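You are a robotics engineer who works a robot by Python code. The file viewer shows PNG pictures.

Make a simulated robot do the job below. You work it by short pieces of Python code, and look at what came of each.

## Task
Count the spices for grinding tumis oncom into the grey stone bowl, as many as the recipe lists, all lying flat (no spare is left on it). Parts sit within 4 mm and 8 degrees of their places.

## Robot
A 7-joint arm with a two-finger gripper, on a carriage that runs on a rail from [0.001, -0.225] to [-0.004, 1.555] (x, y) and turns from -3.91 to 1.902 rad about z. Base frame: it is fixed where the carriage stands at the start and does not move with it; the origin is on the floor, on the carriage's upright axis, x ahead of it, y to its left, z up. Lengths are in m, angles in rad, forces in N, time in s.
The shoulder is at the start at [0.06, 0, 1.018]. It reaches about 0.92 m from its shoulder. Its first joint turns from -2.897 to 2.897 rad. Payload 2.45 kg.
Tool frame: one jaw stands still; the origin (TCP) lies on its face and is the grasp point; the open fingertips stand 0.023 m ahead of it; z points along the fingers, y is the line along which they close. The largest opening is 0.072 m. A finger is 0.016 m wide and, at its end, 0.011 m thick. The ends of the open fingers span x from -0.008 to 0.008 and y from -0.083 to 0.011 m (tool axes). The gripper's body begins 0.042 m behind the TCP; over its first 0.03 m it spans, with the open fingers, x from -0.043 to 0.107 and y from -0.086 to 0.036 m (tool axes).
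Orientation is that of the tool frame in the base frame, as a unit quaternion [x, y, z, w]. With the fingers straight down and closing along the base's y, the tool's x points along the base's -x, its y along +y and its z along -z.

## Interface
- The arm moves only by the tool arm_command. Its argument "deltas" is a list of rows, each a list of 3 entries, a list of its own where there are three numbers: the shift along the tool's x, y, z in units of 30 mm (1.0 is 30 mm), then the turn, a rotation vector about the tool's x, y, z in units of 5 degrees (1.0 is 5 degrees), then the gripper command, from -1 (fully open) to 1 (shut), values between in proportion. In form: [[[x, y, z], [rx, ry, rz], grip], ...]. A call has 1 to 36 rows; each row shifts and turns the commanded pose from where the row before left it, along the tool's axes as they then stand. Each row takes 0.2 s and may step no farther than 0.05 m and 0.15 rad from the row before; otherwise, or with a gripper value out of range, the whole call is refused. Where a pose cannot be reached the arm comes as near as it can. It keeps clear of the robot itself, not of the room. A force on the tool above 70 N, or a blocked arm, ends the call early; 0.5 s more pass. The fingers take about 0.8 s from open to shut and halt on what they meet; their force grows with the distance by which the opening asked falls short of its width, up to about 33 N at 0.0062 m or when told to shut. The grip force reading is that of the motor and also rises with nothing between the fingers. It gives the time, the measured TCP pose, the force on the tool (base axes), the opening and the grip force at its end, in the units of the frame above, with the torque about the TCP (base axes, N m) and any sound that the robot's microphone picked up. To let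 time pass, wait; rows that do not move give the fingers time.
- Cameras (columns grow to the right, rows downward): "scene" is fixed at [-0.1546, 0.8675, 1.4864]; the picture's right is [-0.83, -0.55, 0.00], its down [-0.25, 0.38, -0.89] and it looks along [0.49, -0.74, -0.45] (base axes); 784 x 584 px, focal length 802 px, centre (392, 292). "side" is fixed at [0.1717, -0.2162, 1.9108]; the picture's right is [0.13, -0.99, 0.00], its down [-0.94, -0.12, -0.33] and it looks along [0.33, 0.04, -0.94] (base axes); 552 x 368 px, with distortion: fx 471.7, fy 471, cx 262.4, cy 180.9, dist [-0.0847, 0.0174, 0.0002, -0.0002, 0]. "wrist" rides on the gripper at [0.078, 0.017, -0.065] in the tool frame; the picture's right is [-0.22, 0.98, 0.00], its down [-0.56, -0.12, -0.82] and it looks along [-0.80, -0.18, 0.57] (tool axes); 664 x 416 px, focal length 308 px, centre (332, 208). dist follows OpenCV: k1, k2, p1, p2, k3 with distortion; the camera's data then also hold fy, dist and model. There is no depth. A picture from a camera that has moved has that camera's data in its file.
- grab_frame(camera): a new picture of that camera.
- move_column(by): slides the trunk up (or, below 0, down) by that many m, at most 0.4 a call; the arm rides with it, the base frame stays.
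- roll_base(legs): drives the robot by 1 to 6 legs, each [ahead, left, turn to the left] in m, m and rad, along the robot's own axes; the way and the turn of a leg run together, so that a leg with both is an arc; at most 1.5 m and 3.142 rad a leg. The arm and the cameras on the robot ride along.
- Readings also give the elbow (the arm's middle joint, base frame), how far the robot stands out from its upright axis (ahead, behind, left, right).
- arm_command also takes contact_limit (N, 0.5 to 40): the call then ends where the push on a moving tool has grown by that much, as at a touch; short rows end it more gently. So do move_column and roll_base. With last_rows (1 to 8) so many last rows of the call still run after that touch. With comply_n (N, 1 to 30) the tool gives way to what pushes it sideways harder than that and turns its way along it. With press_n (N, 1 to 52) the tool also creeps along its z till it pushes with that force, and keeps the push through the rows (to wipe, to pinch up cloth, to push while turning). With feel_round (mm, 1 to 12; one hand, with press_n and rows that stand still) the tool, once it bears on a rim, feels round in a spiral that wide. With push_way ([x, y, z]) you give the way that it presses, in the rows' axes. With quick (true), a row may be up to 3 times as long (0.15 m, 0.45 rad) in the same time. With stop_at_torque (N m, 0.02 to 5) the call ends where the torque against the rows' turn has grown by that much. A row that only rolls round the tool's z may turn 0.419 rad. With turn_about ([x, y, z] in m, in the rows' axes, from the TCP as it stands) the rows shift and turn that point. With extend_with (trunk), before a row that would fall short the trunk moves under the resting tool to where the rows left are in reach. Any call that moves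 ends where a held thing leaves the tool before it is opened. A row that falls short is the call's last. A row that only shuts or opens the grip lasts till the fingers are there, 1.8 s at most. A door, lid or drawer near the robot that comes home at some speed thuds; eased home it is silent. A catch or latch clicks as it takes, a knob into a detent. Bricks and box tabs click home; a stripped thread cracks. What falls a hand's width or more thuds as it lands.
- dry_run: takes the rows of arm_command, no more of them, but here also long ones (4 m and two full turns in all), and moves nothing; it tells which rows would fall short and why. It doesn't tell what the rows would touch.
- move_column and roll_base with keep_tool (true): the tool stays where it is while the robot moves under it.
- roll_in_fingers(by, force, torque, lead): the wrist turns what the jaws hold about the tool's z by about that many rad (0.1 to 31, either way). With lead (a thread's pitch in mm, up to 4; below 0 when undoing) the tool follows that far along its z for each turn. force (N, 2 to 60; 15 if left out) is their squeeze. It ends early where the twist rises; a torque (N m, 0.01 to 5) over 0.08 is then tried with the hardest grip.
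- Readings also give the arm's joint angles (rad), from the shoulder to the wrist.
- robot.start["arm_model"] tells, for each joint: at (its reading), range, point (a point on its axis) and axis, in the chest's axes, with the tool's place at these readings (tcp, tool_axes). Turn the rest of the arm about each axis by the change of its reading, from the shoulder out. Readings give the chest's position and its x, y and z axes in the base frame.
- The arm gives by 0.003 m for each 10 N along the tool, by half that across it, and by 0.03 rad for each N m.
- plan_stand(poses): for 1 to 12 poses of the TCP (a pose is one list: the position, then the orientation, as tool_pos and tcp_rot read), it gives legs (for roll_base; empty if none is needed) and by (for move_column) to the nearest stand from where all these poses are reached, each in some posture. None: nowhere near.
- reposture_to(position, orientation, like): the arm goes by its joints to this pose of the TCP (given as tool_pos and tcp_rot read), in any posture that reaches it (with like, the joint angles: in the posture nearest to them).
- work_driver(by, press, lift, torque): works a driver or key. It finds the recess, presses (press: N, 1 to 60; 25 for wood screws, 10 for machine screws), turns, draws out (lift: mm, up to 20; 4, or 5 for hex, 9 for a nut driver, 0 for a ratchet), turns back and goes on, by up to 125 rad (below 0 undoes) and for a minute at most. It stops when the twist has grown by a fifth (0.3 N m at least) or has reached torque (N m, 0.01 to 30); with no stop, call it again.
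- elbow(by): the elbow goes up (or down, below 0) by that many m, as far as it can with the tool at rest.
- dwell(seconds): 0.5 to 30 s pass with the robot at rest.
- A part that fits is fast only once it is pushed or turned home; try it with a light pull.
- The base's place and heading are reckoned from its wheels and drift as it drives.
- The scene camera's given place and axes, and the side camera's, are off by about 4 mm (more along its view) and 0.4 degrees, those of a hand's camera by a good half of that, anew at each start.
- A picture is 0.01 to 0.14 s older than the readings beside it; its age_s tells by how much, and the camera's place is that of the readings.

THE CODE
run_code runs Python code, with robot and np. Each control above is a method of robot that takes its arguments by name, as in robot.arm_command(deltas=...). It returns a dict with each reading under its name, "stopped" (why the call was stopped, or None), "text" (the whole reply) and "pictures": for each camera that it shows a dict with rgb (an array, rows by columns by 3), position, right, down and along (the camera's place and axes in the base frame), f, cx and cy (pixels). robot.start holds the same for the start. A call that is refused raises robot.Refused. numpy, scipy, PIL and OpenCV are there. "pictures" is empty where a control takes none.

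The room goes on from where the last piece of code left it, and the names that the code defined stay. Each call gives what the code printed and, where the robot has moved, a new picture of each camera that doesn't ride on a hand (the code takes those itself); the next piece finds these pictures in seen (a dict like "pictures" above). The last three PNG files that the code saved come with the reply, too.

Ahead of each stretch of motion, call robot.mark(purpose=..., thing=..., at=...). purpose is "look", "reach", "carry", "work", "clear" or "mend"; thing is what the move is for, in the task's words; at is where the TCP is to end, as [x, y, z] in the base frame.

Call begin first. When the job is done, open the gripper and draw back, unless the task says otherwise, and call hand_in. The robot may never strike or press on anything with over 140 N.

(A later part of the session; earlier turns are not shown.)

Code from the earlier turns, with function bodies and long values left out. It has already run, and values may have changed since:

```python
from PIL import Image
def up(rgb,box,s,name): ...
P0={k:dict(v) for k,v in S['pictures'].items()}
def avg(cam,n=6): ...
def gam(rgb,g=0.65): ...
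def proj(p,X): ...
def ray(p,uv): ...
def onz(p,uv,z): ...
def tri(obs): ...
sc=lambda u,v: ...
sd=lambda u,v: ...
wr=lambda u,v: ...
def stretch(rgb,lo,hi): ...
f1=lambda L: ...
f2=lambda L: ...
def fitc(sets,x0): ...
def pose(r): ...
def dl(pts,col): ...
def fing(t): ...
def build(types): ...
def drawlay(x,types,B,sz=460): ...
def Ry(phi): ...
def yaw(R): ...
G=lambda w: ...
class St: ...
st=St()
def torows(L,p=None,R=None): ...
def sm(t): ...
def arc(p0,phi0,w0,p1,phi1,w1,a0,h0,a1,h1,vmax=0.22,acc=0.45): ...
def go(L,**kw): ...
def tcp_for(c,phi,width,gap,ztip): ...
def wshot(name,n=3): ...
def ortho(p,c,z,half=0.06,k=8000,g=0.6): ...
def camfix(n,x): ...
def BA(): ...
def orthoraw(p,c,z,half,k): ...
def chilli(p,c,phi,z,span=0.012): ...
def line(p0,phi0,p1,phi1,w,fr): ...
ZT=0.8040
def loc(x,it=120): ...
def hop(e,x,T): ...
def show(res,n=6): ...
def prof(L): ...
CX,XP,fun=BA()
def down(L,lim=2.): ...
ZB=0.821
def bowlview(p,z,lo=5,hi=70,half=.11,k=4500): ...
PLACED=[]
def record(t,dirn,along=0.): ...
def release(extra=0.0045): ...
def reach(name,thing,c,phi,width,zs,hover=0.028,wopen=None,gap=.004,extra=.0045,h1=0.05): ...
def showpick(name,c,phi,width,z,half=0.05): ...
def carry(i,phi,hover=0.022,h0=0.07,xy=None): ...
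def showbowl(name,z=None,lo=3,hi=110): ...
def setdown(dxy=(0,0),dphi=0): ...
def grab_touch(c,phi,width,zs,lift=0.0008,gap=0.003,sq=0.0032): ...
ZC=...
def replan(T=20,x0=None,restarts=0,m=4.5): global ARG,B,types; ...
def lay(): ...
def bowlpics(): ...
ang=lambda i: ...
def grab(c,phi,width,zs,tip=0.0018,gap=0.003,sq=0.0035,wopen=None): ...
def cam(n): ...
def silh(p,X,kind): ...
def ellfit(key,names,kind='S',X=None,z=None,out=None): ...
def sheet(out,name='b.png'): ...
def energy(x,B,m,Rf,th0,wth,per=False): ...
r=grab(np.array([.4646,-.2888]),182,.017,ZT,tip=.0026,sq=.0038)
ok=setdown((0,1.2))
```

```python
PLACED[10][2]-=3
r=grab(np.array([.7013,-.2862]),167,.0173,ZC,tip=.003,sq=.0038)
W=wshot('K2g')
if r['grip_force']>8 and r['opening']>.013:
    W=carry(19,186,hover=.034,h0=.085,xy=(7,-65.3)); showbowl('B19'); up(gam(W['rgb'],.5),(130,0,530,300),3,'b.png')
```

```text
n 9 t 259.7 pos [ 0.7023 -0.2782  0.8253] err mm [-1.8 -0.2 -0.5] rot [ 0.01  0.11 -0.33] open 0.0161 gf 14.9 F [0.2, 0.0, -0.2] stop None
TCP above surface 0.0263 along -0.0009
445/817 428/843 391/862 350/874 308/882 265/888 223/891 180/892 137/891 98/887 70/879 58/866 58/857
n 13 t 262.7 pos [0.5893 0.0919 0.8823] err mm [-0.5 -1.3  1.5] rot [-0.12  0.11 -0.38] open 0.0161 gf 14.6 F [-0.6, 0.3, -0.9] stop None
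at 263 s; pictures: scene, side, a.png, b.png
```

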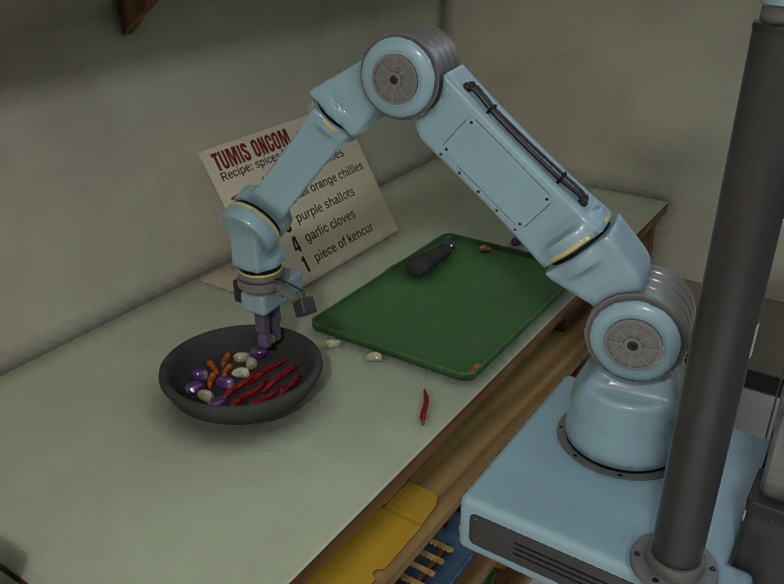

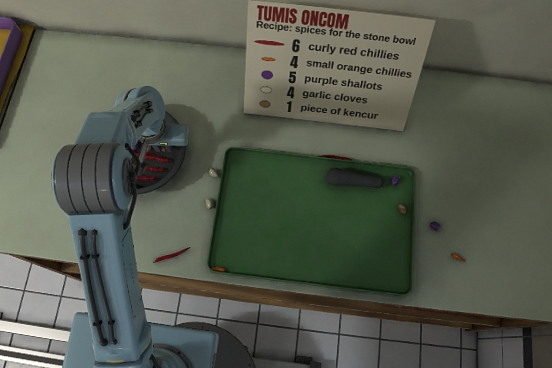

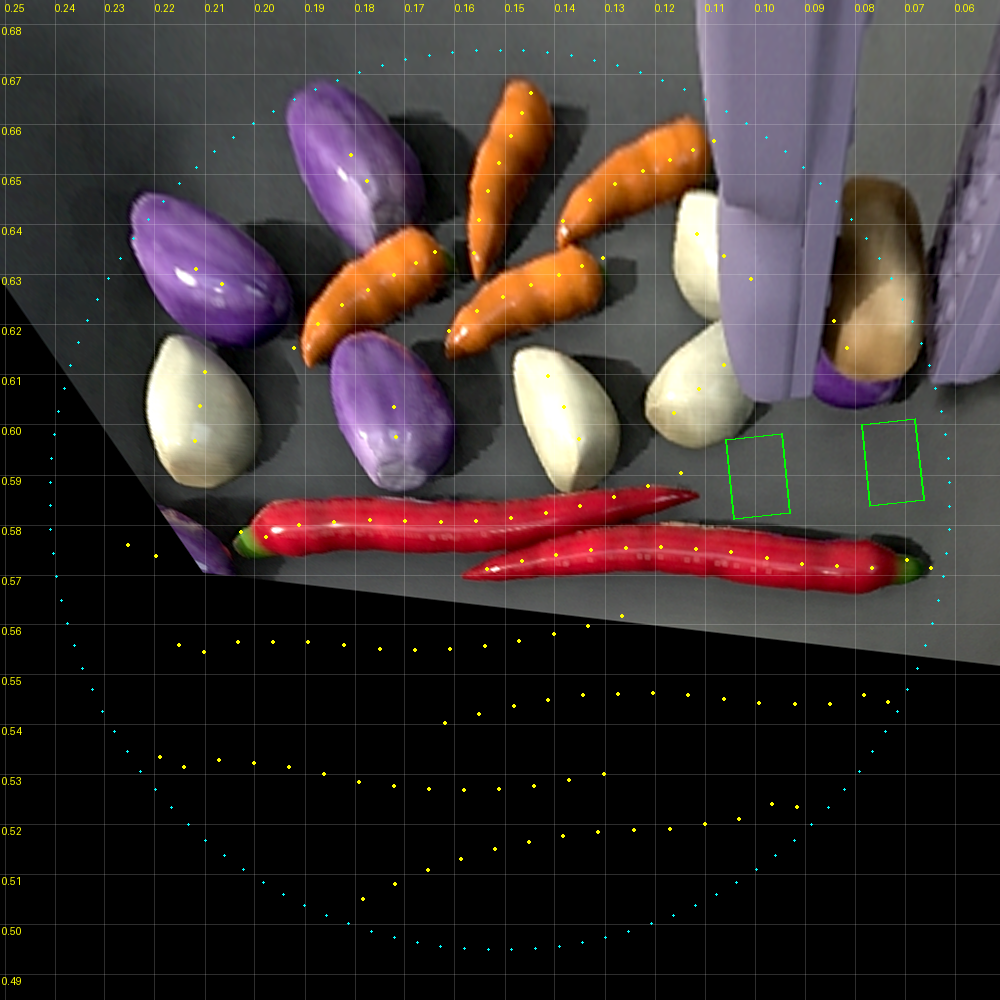

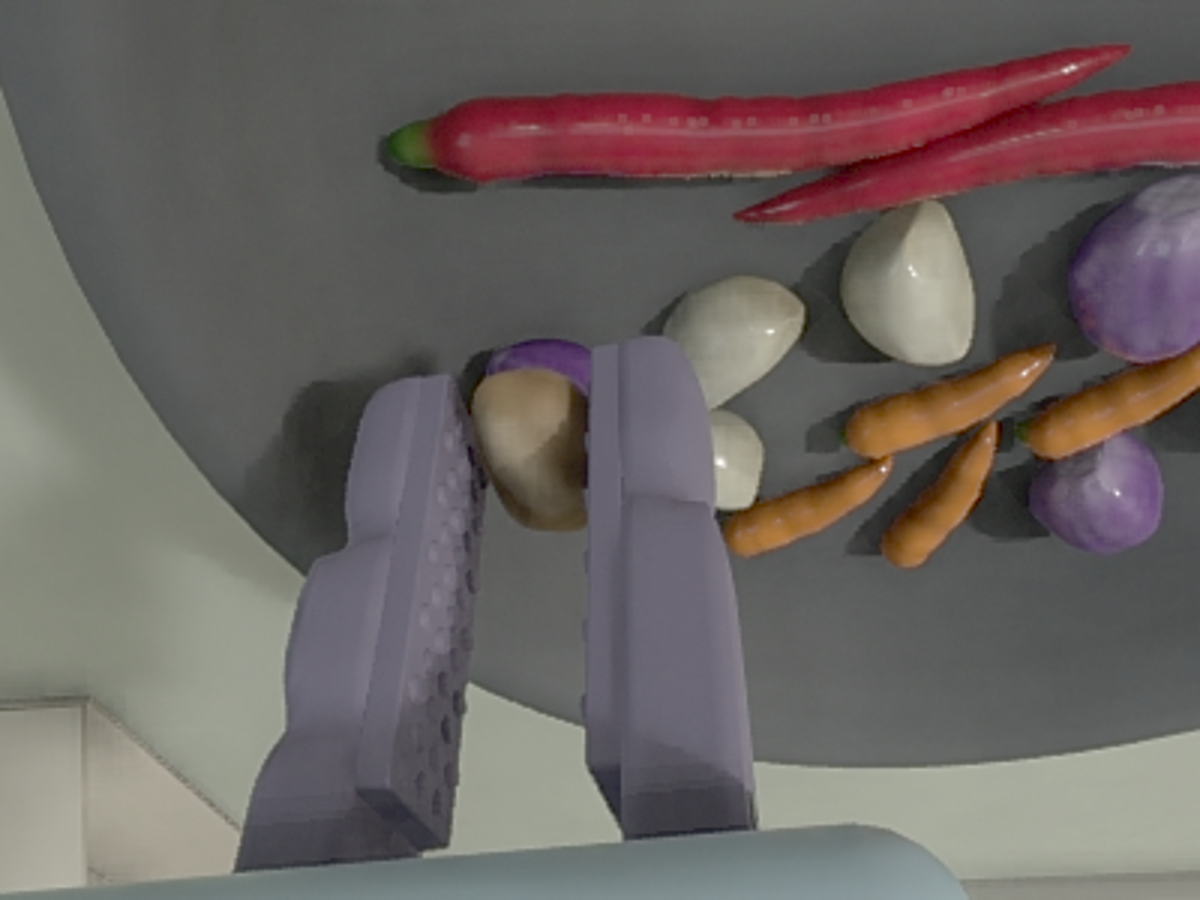

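```python
p=camfix('B19',CX); zc=p['tp'][2]-st.gz+.007
ends=[onz(p,(130+u/3,v/3),zc) for u,v in((522,368),(560,530))]
for e in ends: print((p['tR'].T@(e-p['tp'])).round(4))
print(st.t,st.along)
im=Image.new('RGB',(1440,720))
im.paste(ortho(camfix('B19',CX),(.595,.088),ZB+.008,.036,10000,.5),(0,0)); im.paste(ortho(camfix('B15',CX),(.595,.088),ZB+.008,.036,10000,.5),(720,0)); im.save('a.png')
```

```text
[ 0.0113 -0.0059  0.0193]
[-0.0165 -0.0088  0.0193]
[0.59025589 0.09396296 0.8473    ] -0.0008708461980218234
at 263 s; pictures: a.png
```

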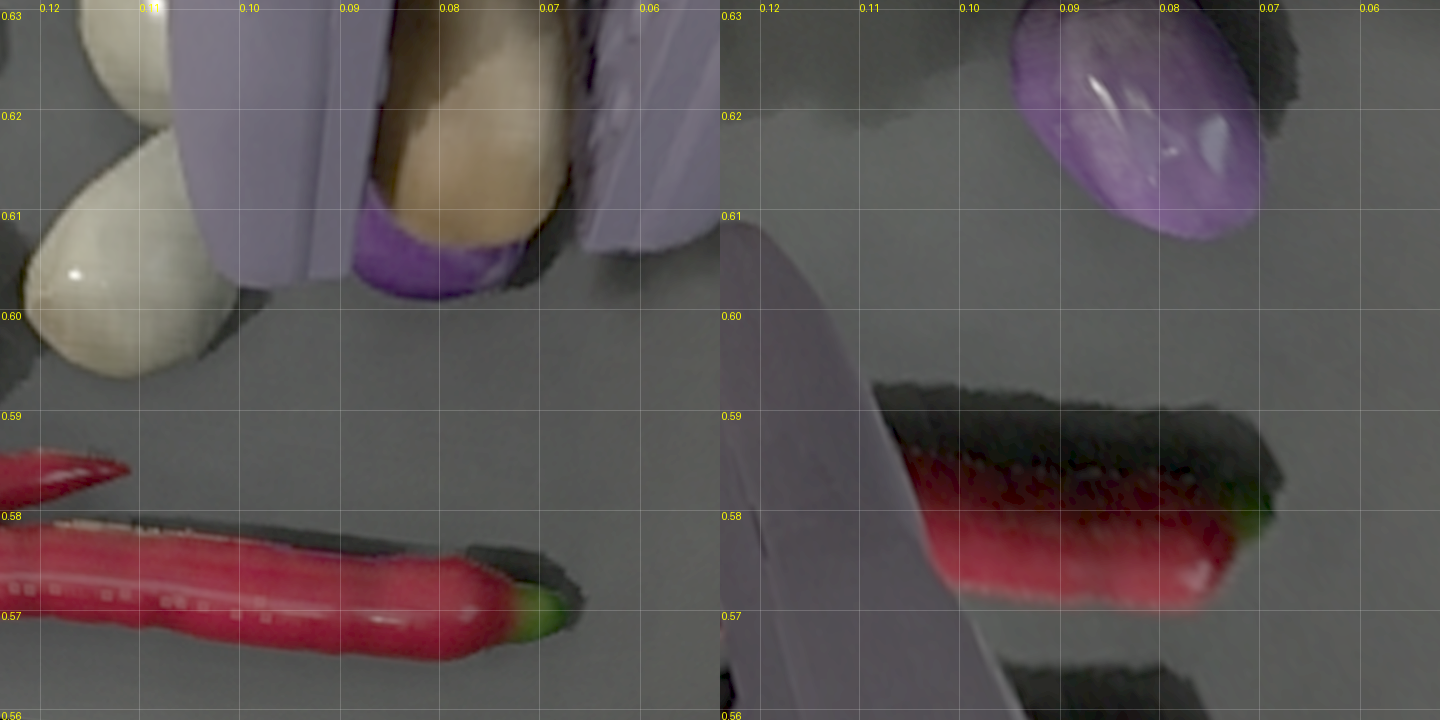

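```python
ok=setdown((-1.5,-1.3),-4); print(ok)
W=wshot('B19d'); up(gam(W['rgb'],.5),(130,0,530,300),3,'b.png')
```

```text
n 12 t 265.5 pos [0.5892 0.0929 0.8468] err mm [0.5 0.  4.9] rot [-0.12  0.11 -0.17] open 0.0161 gf 14.9 F [-0.4, 0.4, 0.1] stop stopped in row 10: the force on the tool changed by as much as was asked; the commanded pose now lies on the row's line, as far along as the tool got
touch height vs expected (mm) -0.5 moment [-0.01, 0.0, -0.01]
True
at 266 s; pictures: scene, side, b.png
```

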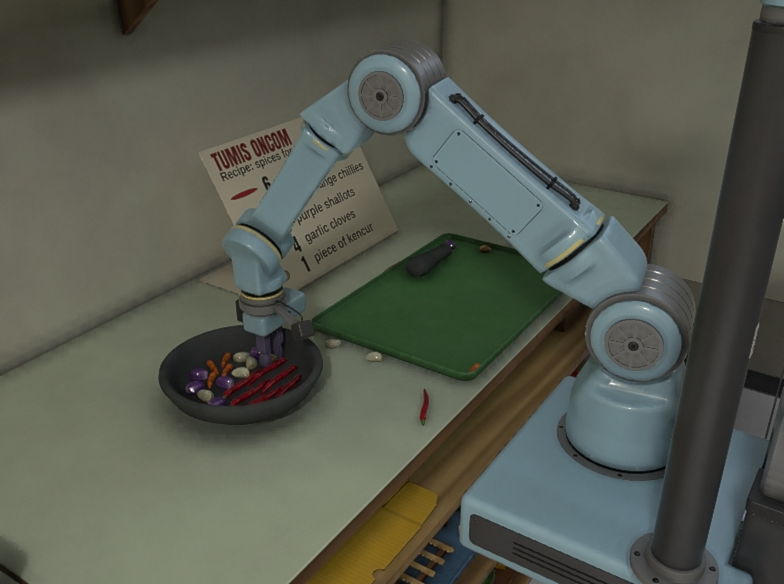

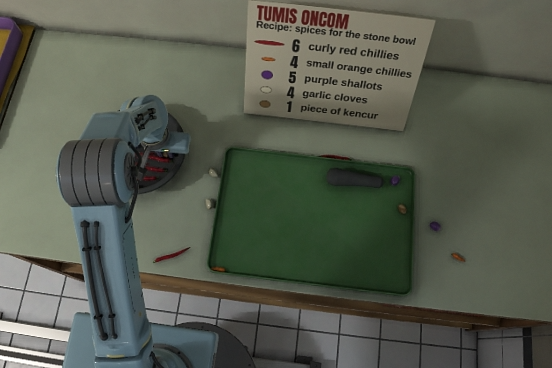

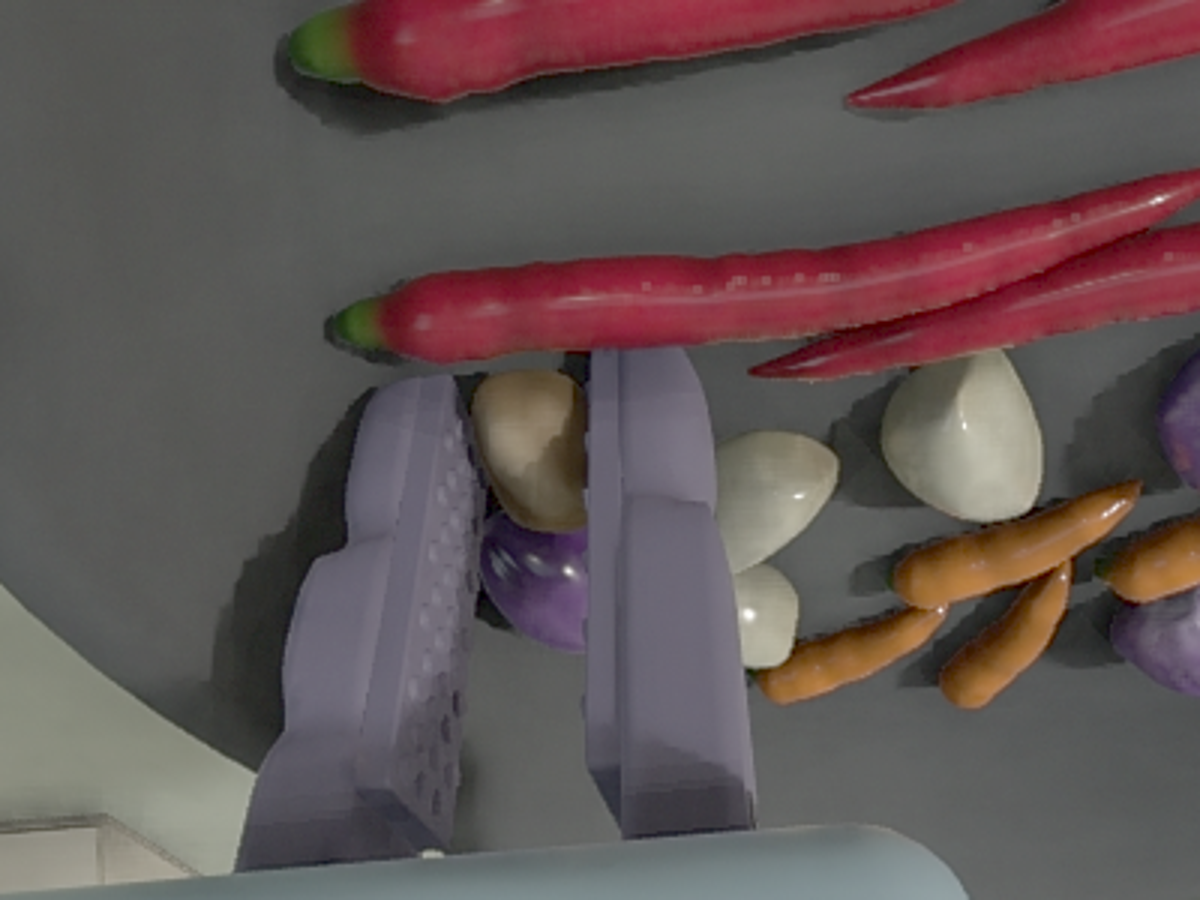

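```python
record('K',1,-.002)
L=release(.004); q,ph,w=L[-1]; end=np.array([.45,.05,1.0])
robot.mark(purpose='clear',thing='piece of kencur',at=list(map(float,end)))
A=arc(q,ph,w,end,180,.072,.04,.06,0,-.01,vmax=.18); prof(A); print([round(a[2],3) for a in A])
go(L+A); W=wshot('END',6)
up(gam(W['rgb'],.55),(300,0,664,260),4,'a.png'); bowlpics()
```

```text
placed 20 K [  6.5 -66.4] 182
56/839 56/868 61/898 76/920 98/937 124/952 147/963 162/971 168/977
[0.021, 0.021, 0.021, 0.072, 0.072, 0.072, 0.072, 0.072, 0.072]
n 12 t 268.6 pos [0.45   0.0506 0.9982] err mm [ 0.   0.6 -1.8] rot [0.   0.11 0.  ] open 0.0716 gf 0.0 F [-0.2, 0.4, -0.3] stop None
at 269 s; pictures: scene, side, a.png, b.png
```

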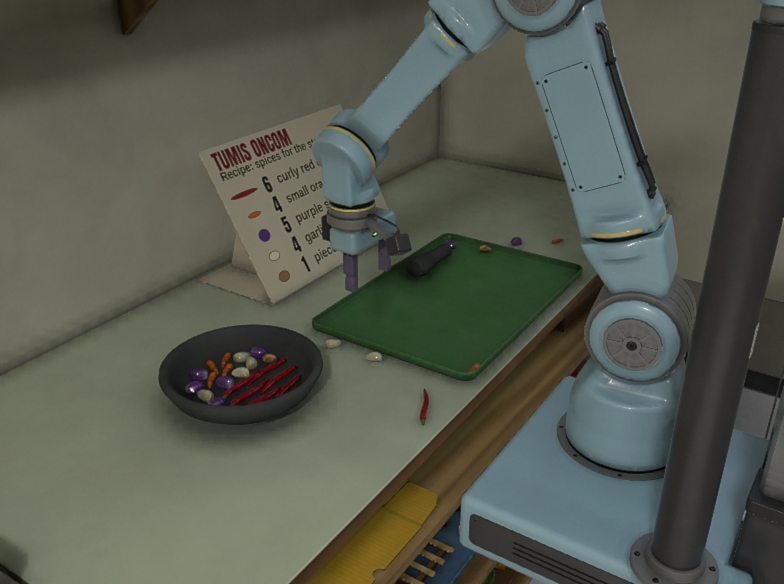

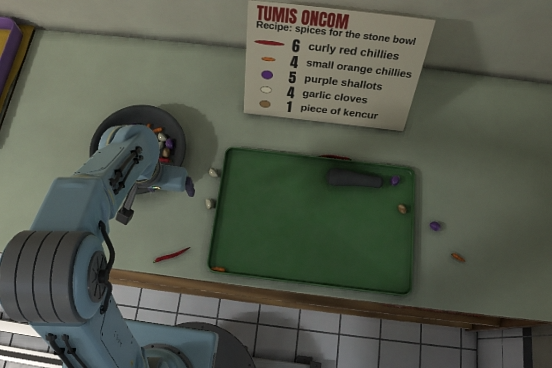

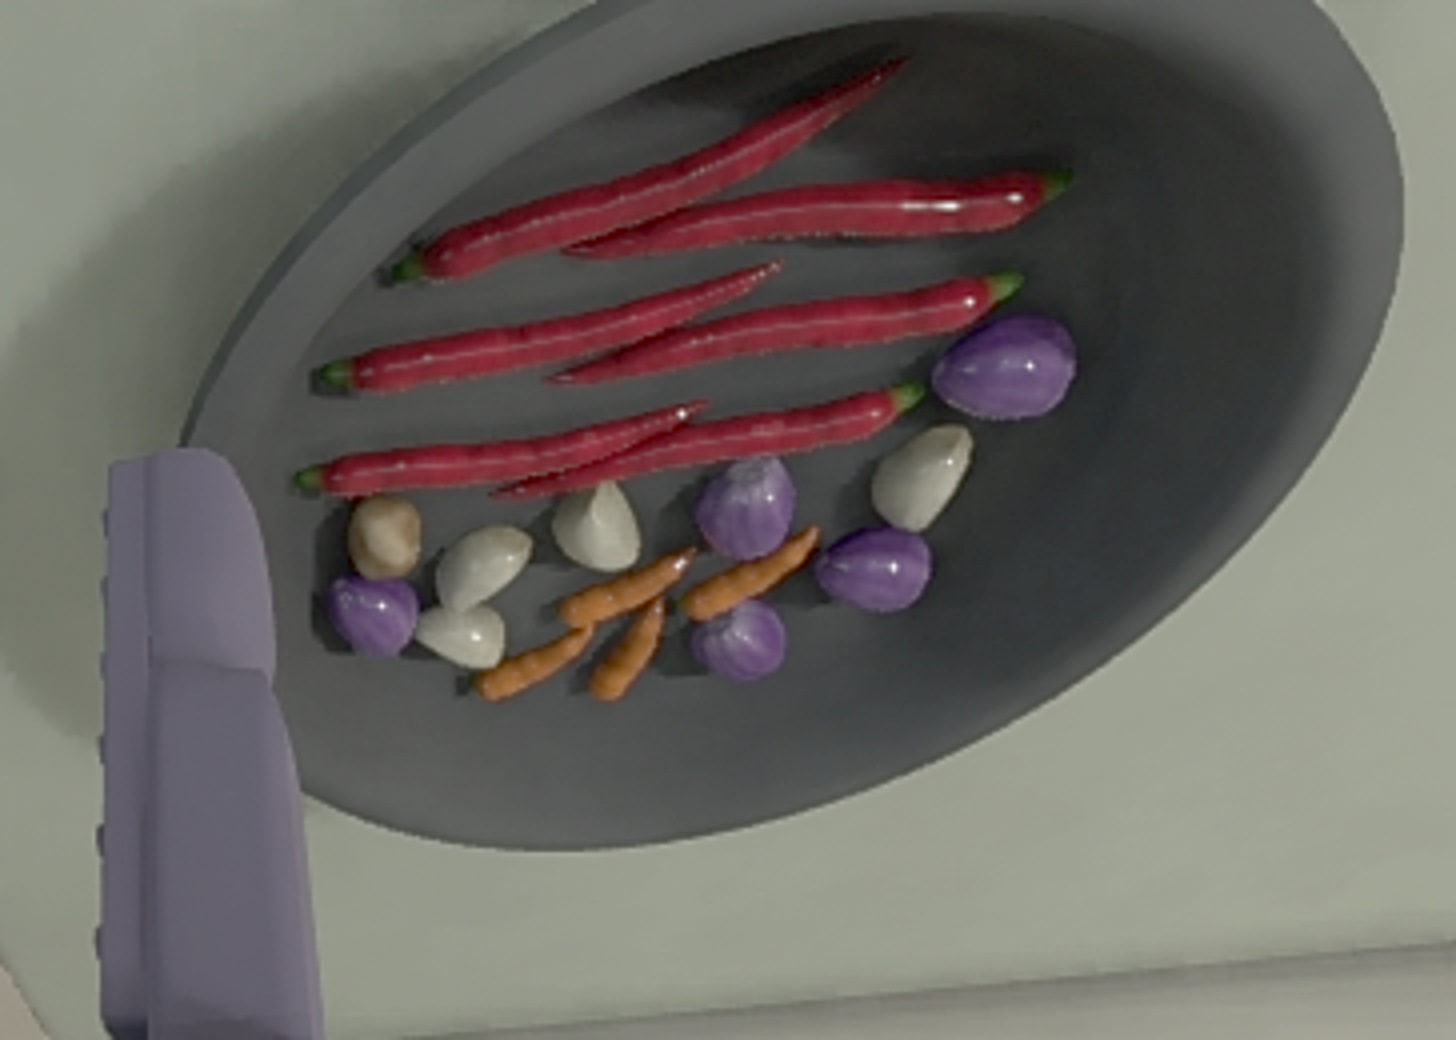

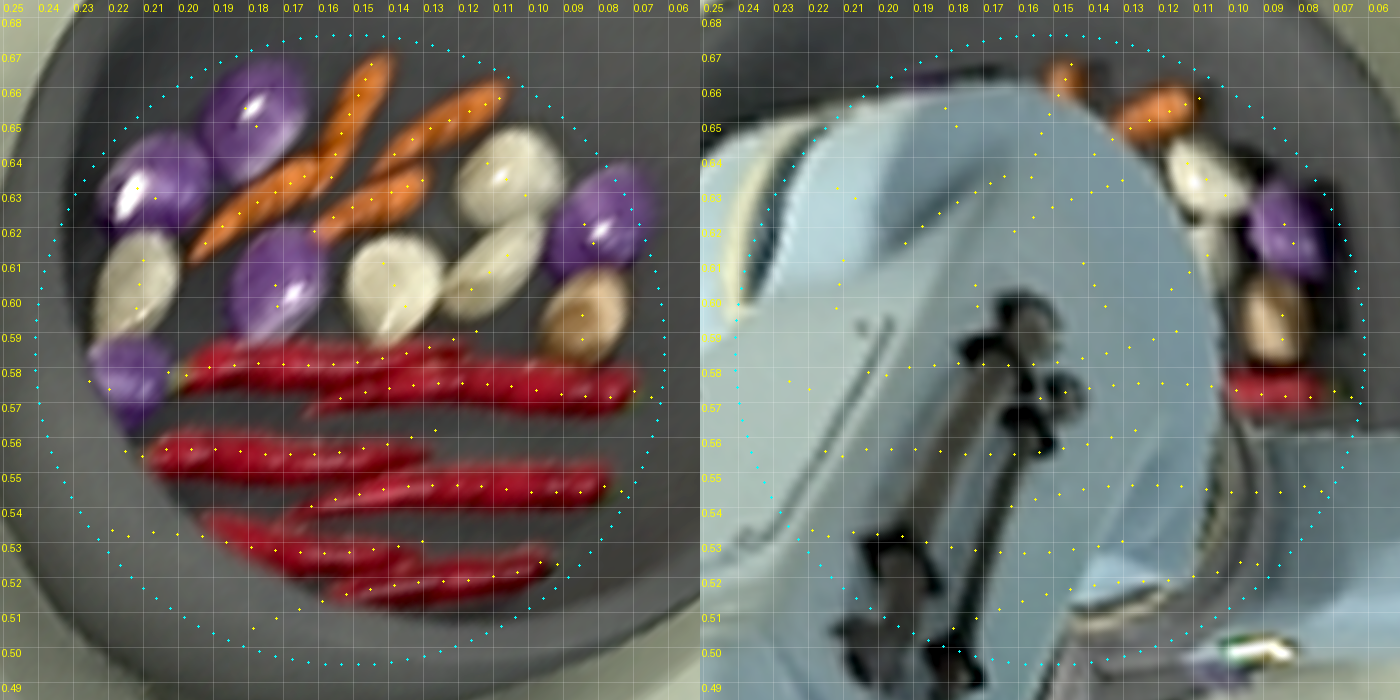

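```python
e=lambda u,v:(camfix('END',CX),np.array([300+u/4,v/4])); b3=lambda n,u,v:(camfix(n,CX),np.array([130+u/3,v/3])); b2=lambda n,u,v:(camfix(n,CX),np.array([u/2,v/2]))
o=lambda n,x,y:(camfix(n,CX),proj(camfix(n,CX),[x,y,ZB+.005])[0])
T={'red1':([e(392,273),b2('B9',56,208)],[e(908,58),b3('B2',250,270)]),'red2':([e(1074,179),b3('B15',55,533)],[e(560,251),b3('B15d',525,714)]),
'red3':([e(1024,277),b3('B15',43,458)],[e(544,380),b3('B15d',570,628)]),'red4':([e(924,388),b3('B15',88,360)],[e(488,493),b2('B9',344,174)]),
'red5':([e(318,375),b3('B15',800,610)],[e(786,262),o('B6',.5432,.172)]),'red6':([e(296,479),b3('B15',906,525)],[e(710,403),b3('B19',1130,48)]),
'or1':([e(678,603),b3('B15d',346,128)],[e(818,528),b3('B15d',30,235)]),'or2':([e(557,612),b3('B15d',660,225)],[e(697,549),b3('B15d',318,275)]),
'or3':([e(600,692),b3('B12',783,256)],[e(661,598),b3('B15d',395,153)]),'or4':([e(470,685),b3('B15d',990,38)],[e(593,625),b3('B15d',571,135)])}
for k,(a,b) in T.items():
    A_,B_=tri(a)[0],tri(b)[0]; print(k,'stem z',A_[2].round(4),'tip z',B_[2].round(4),'len',np.linalg.norm(A_-B_).round(3),'tilt',np.degrees(np.arcsin((A_[2]-B_[2])/np.linalg.norm(A_-B_))).round(1))
a=avg('side',6)['rgb']; im=Image.new('RGB',(1400,1400))
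im.paste(Image.fromarray(gam(P0['side']['rgb'])).crop((130,100,480,275)).resize((1400,700),Image.BICUBIC),(0,0)); im.paste(Image.fromarray(gam(a)).crop((130,100,480,275)).resize((1400,700),Image.BICUBIC),(0,700)); im.save('a.png')
up(gam(avg('scene',8)['rgb']),(150,315,335,435),7,'b.png')
```

```text
red1 stem z 0.8212 tip z 0.819 len 0.096 tilt 1.3
red2 stem z 0.822 tip z 0.8204 len 0.096 tilt 1.0
red3 stem z 0.8215 tip z 0.8201 len 0.096 tilt 0.8
red4 stem z 0.8211 tip z 0.8191 len 0.096 tilt 1.2
red5 stem z 0.8221 tip z 0.821 len 0.096 tilt 0.6
red6 stem z 0.8209 tip z 0.8193 len 0.096 tilt 0.9
or1 stem z 0.8208 tip z 0.8207 len 0.037 tilt 0.2
or2 stem z 0.8204 tip z 0.8197 len 0.038 tilt 1.0
or3 stem z 0.8216 tip z 0.8199 len 0.037 tilt 2.7
or4 stem z 0.8212 tip z 0.8204 len 0.038 tilt 1.3
at 269 s; pictures: a.png, b.png
```

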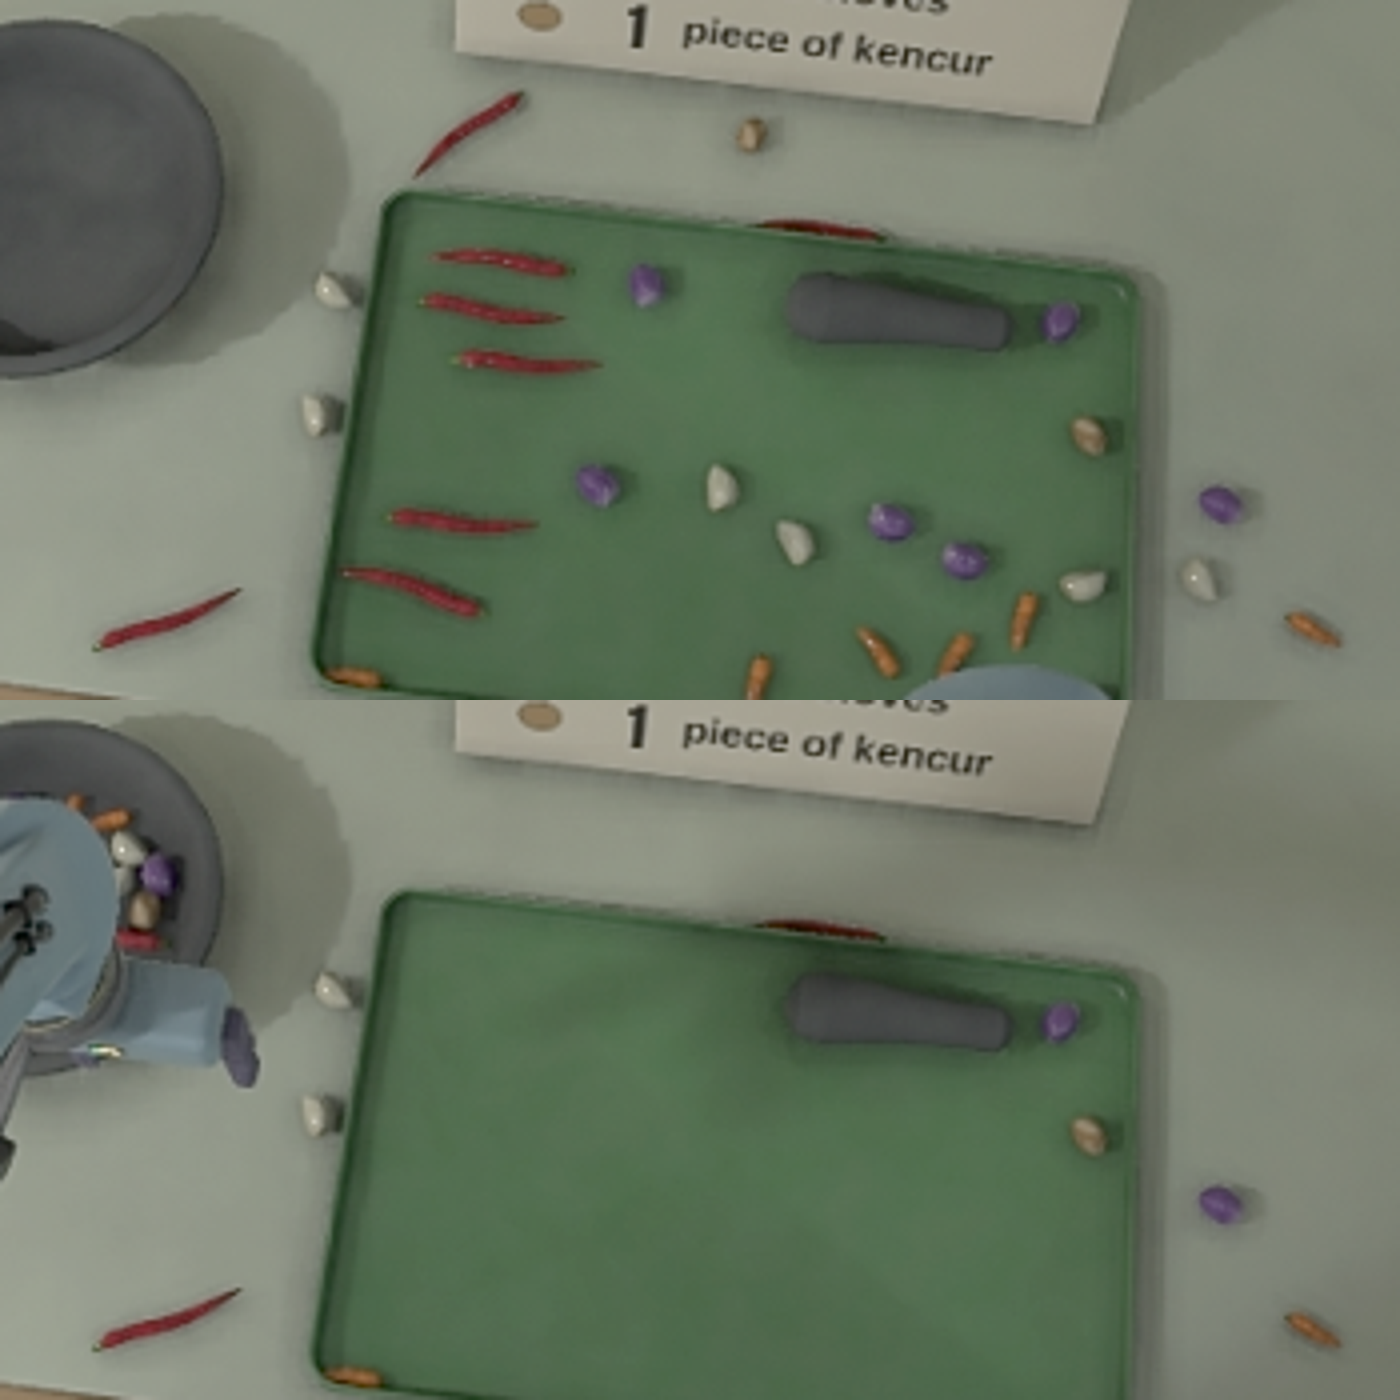

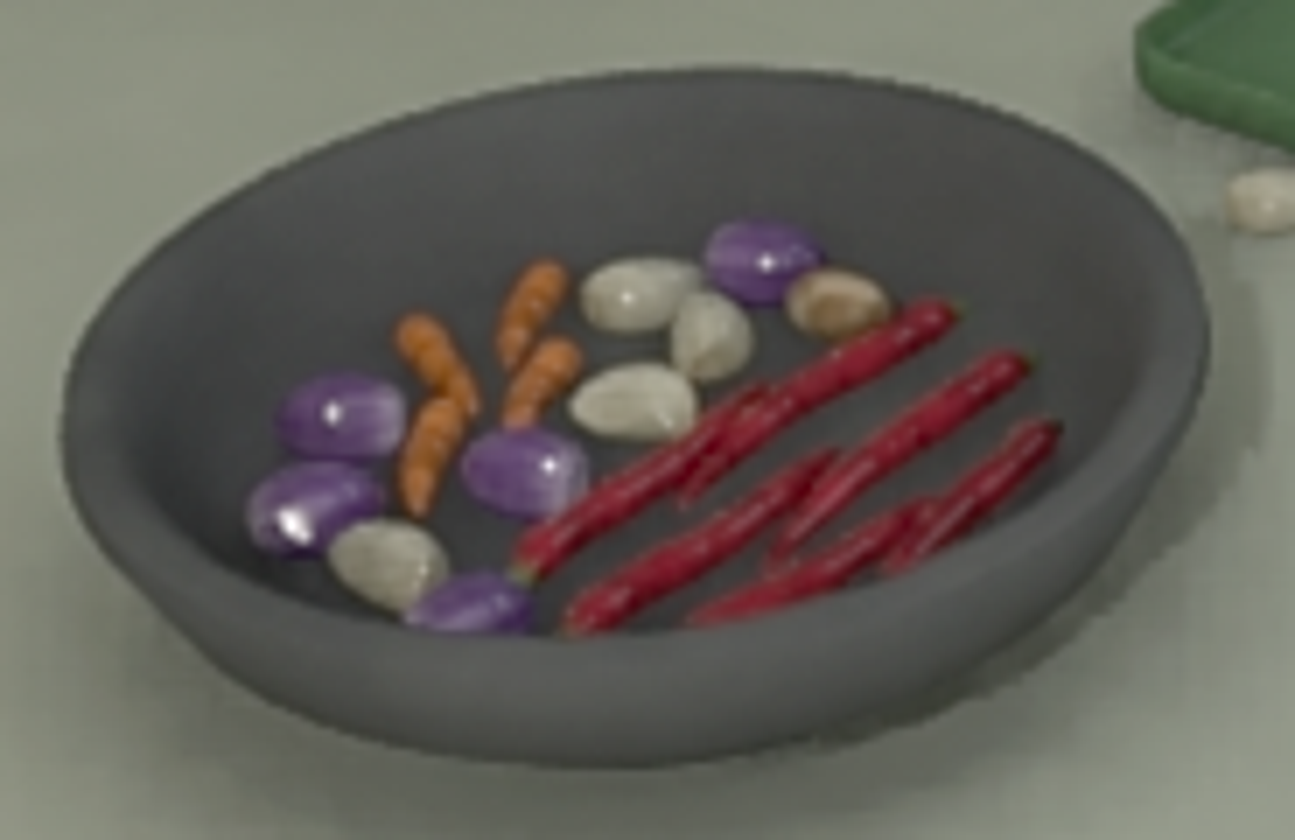

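Request:
hand_in()

```text
Handed in.
```

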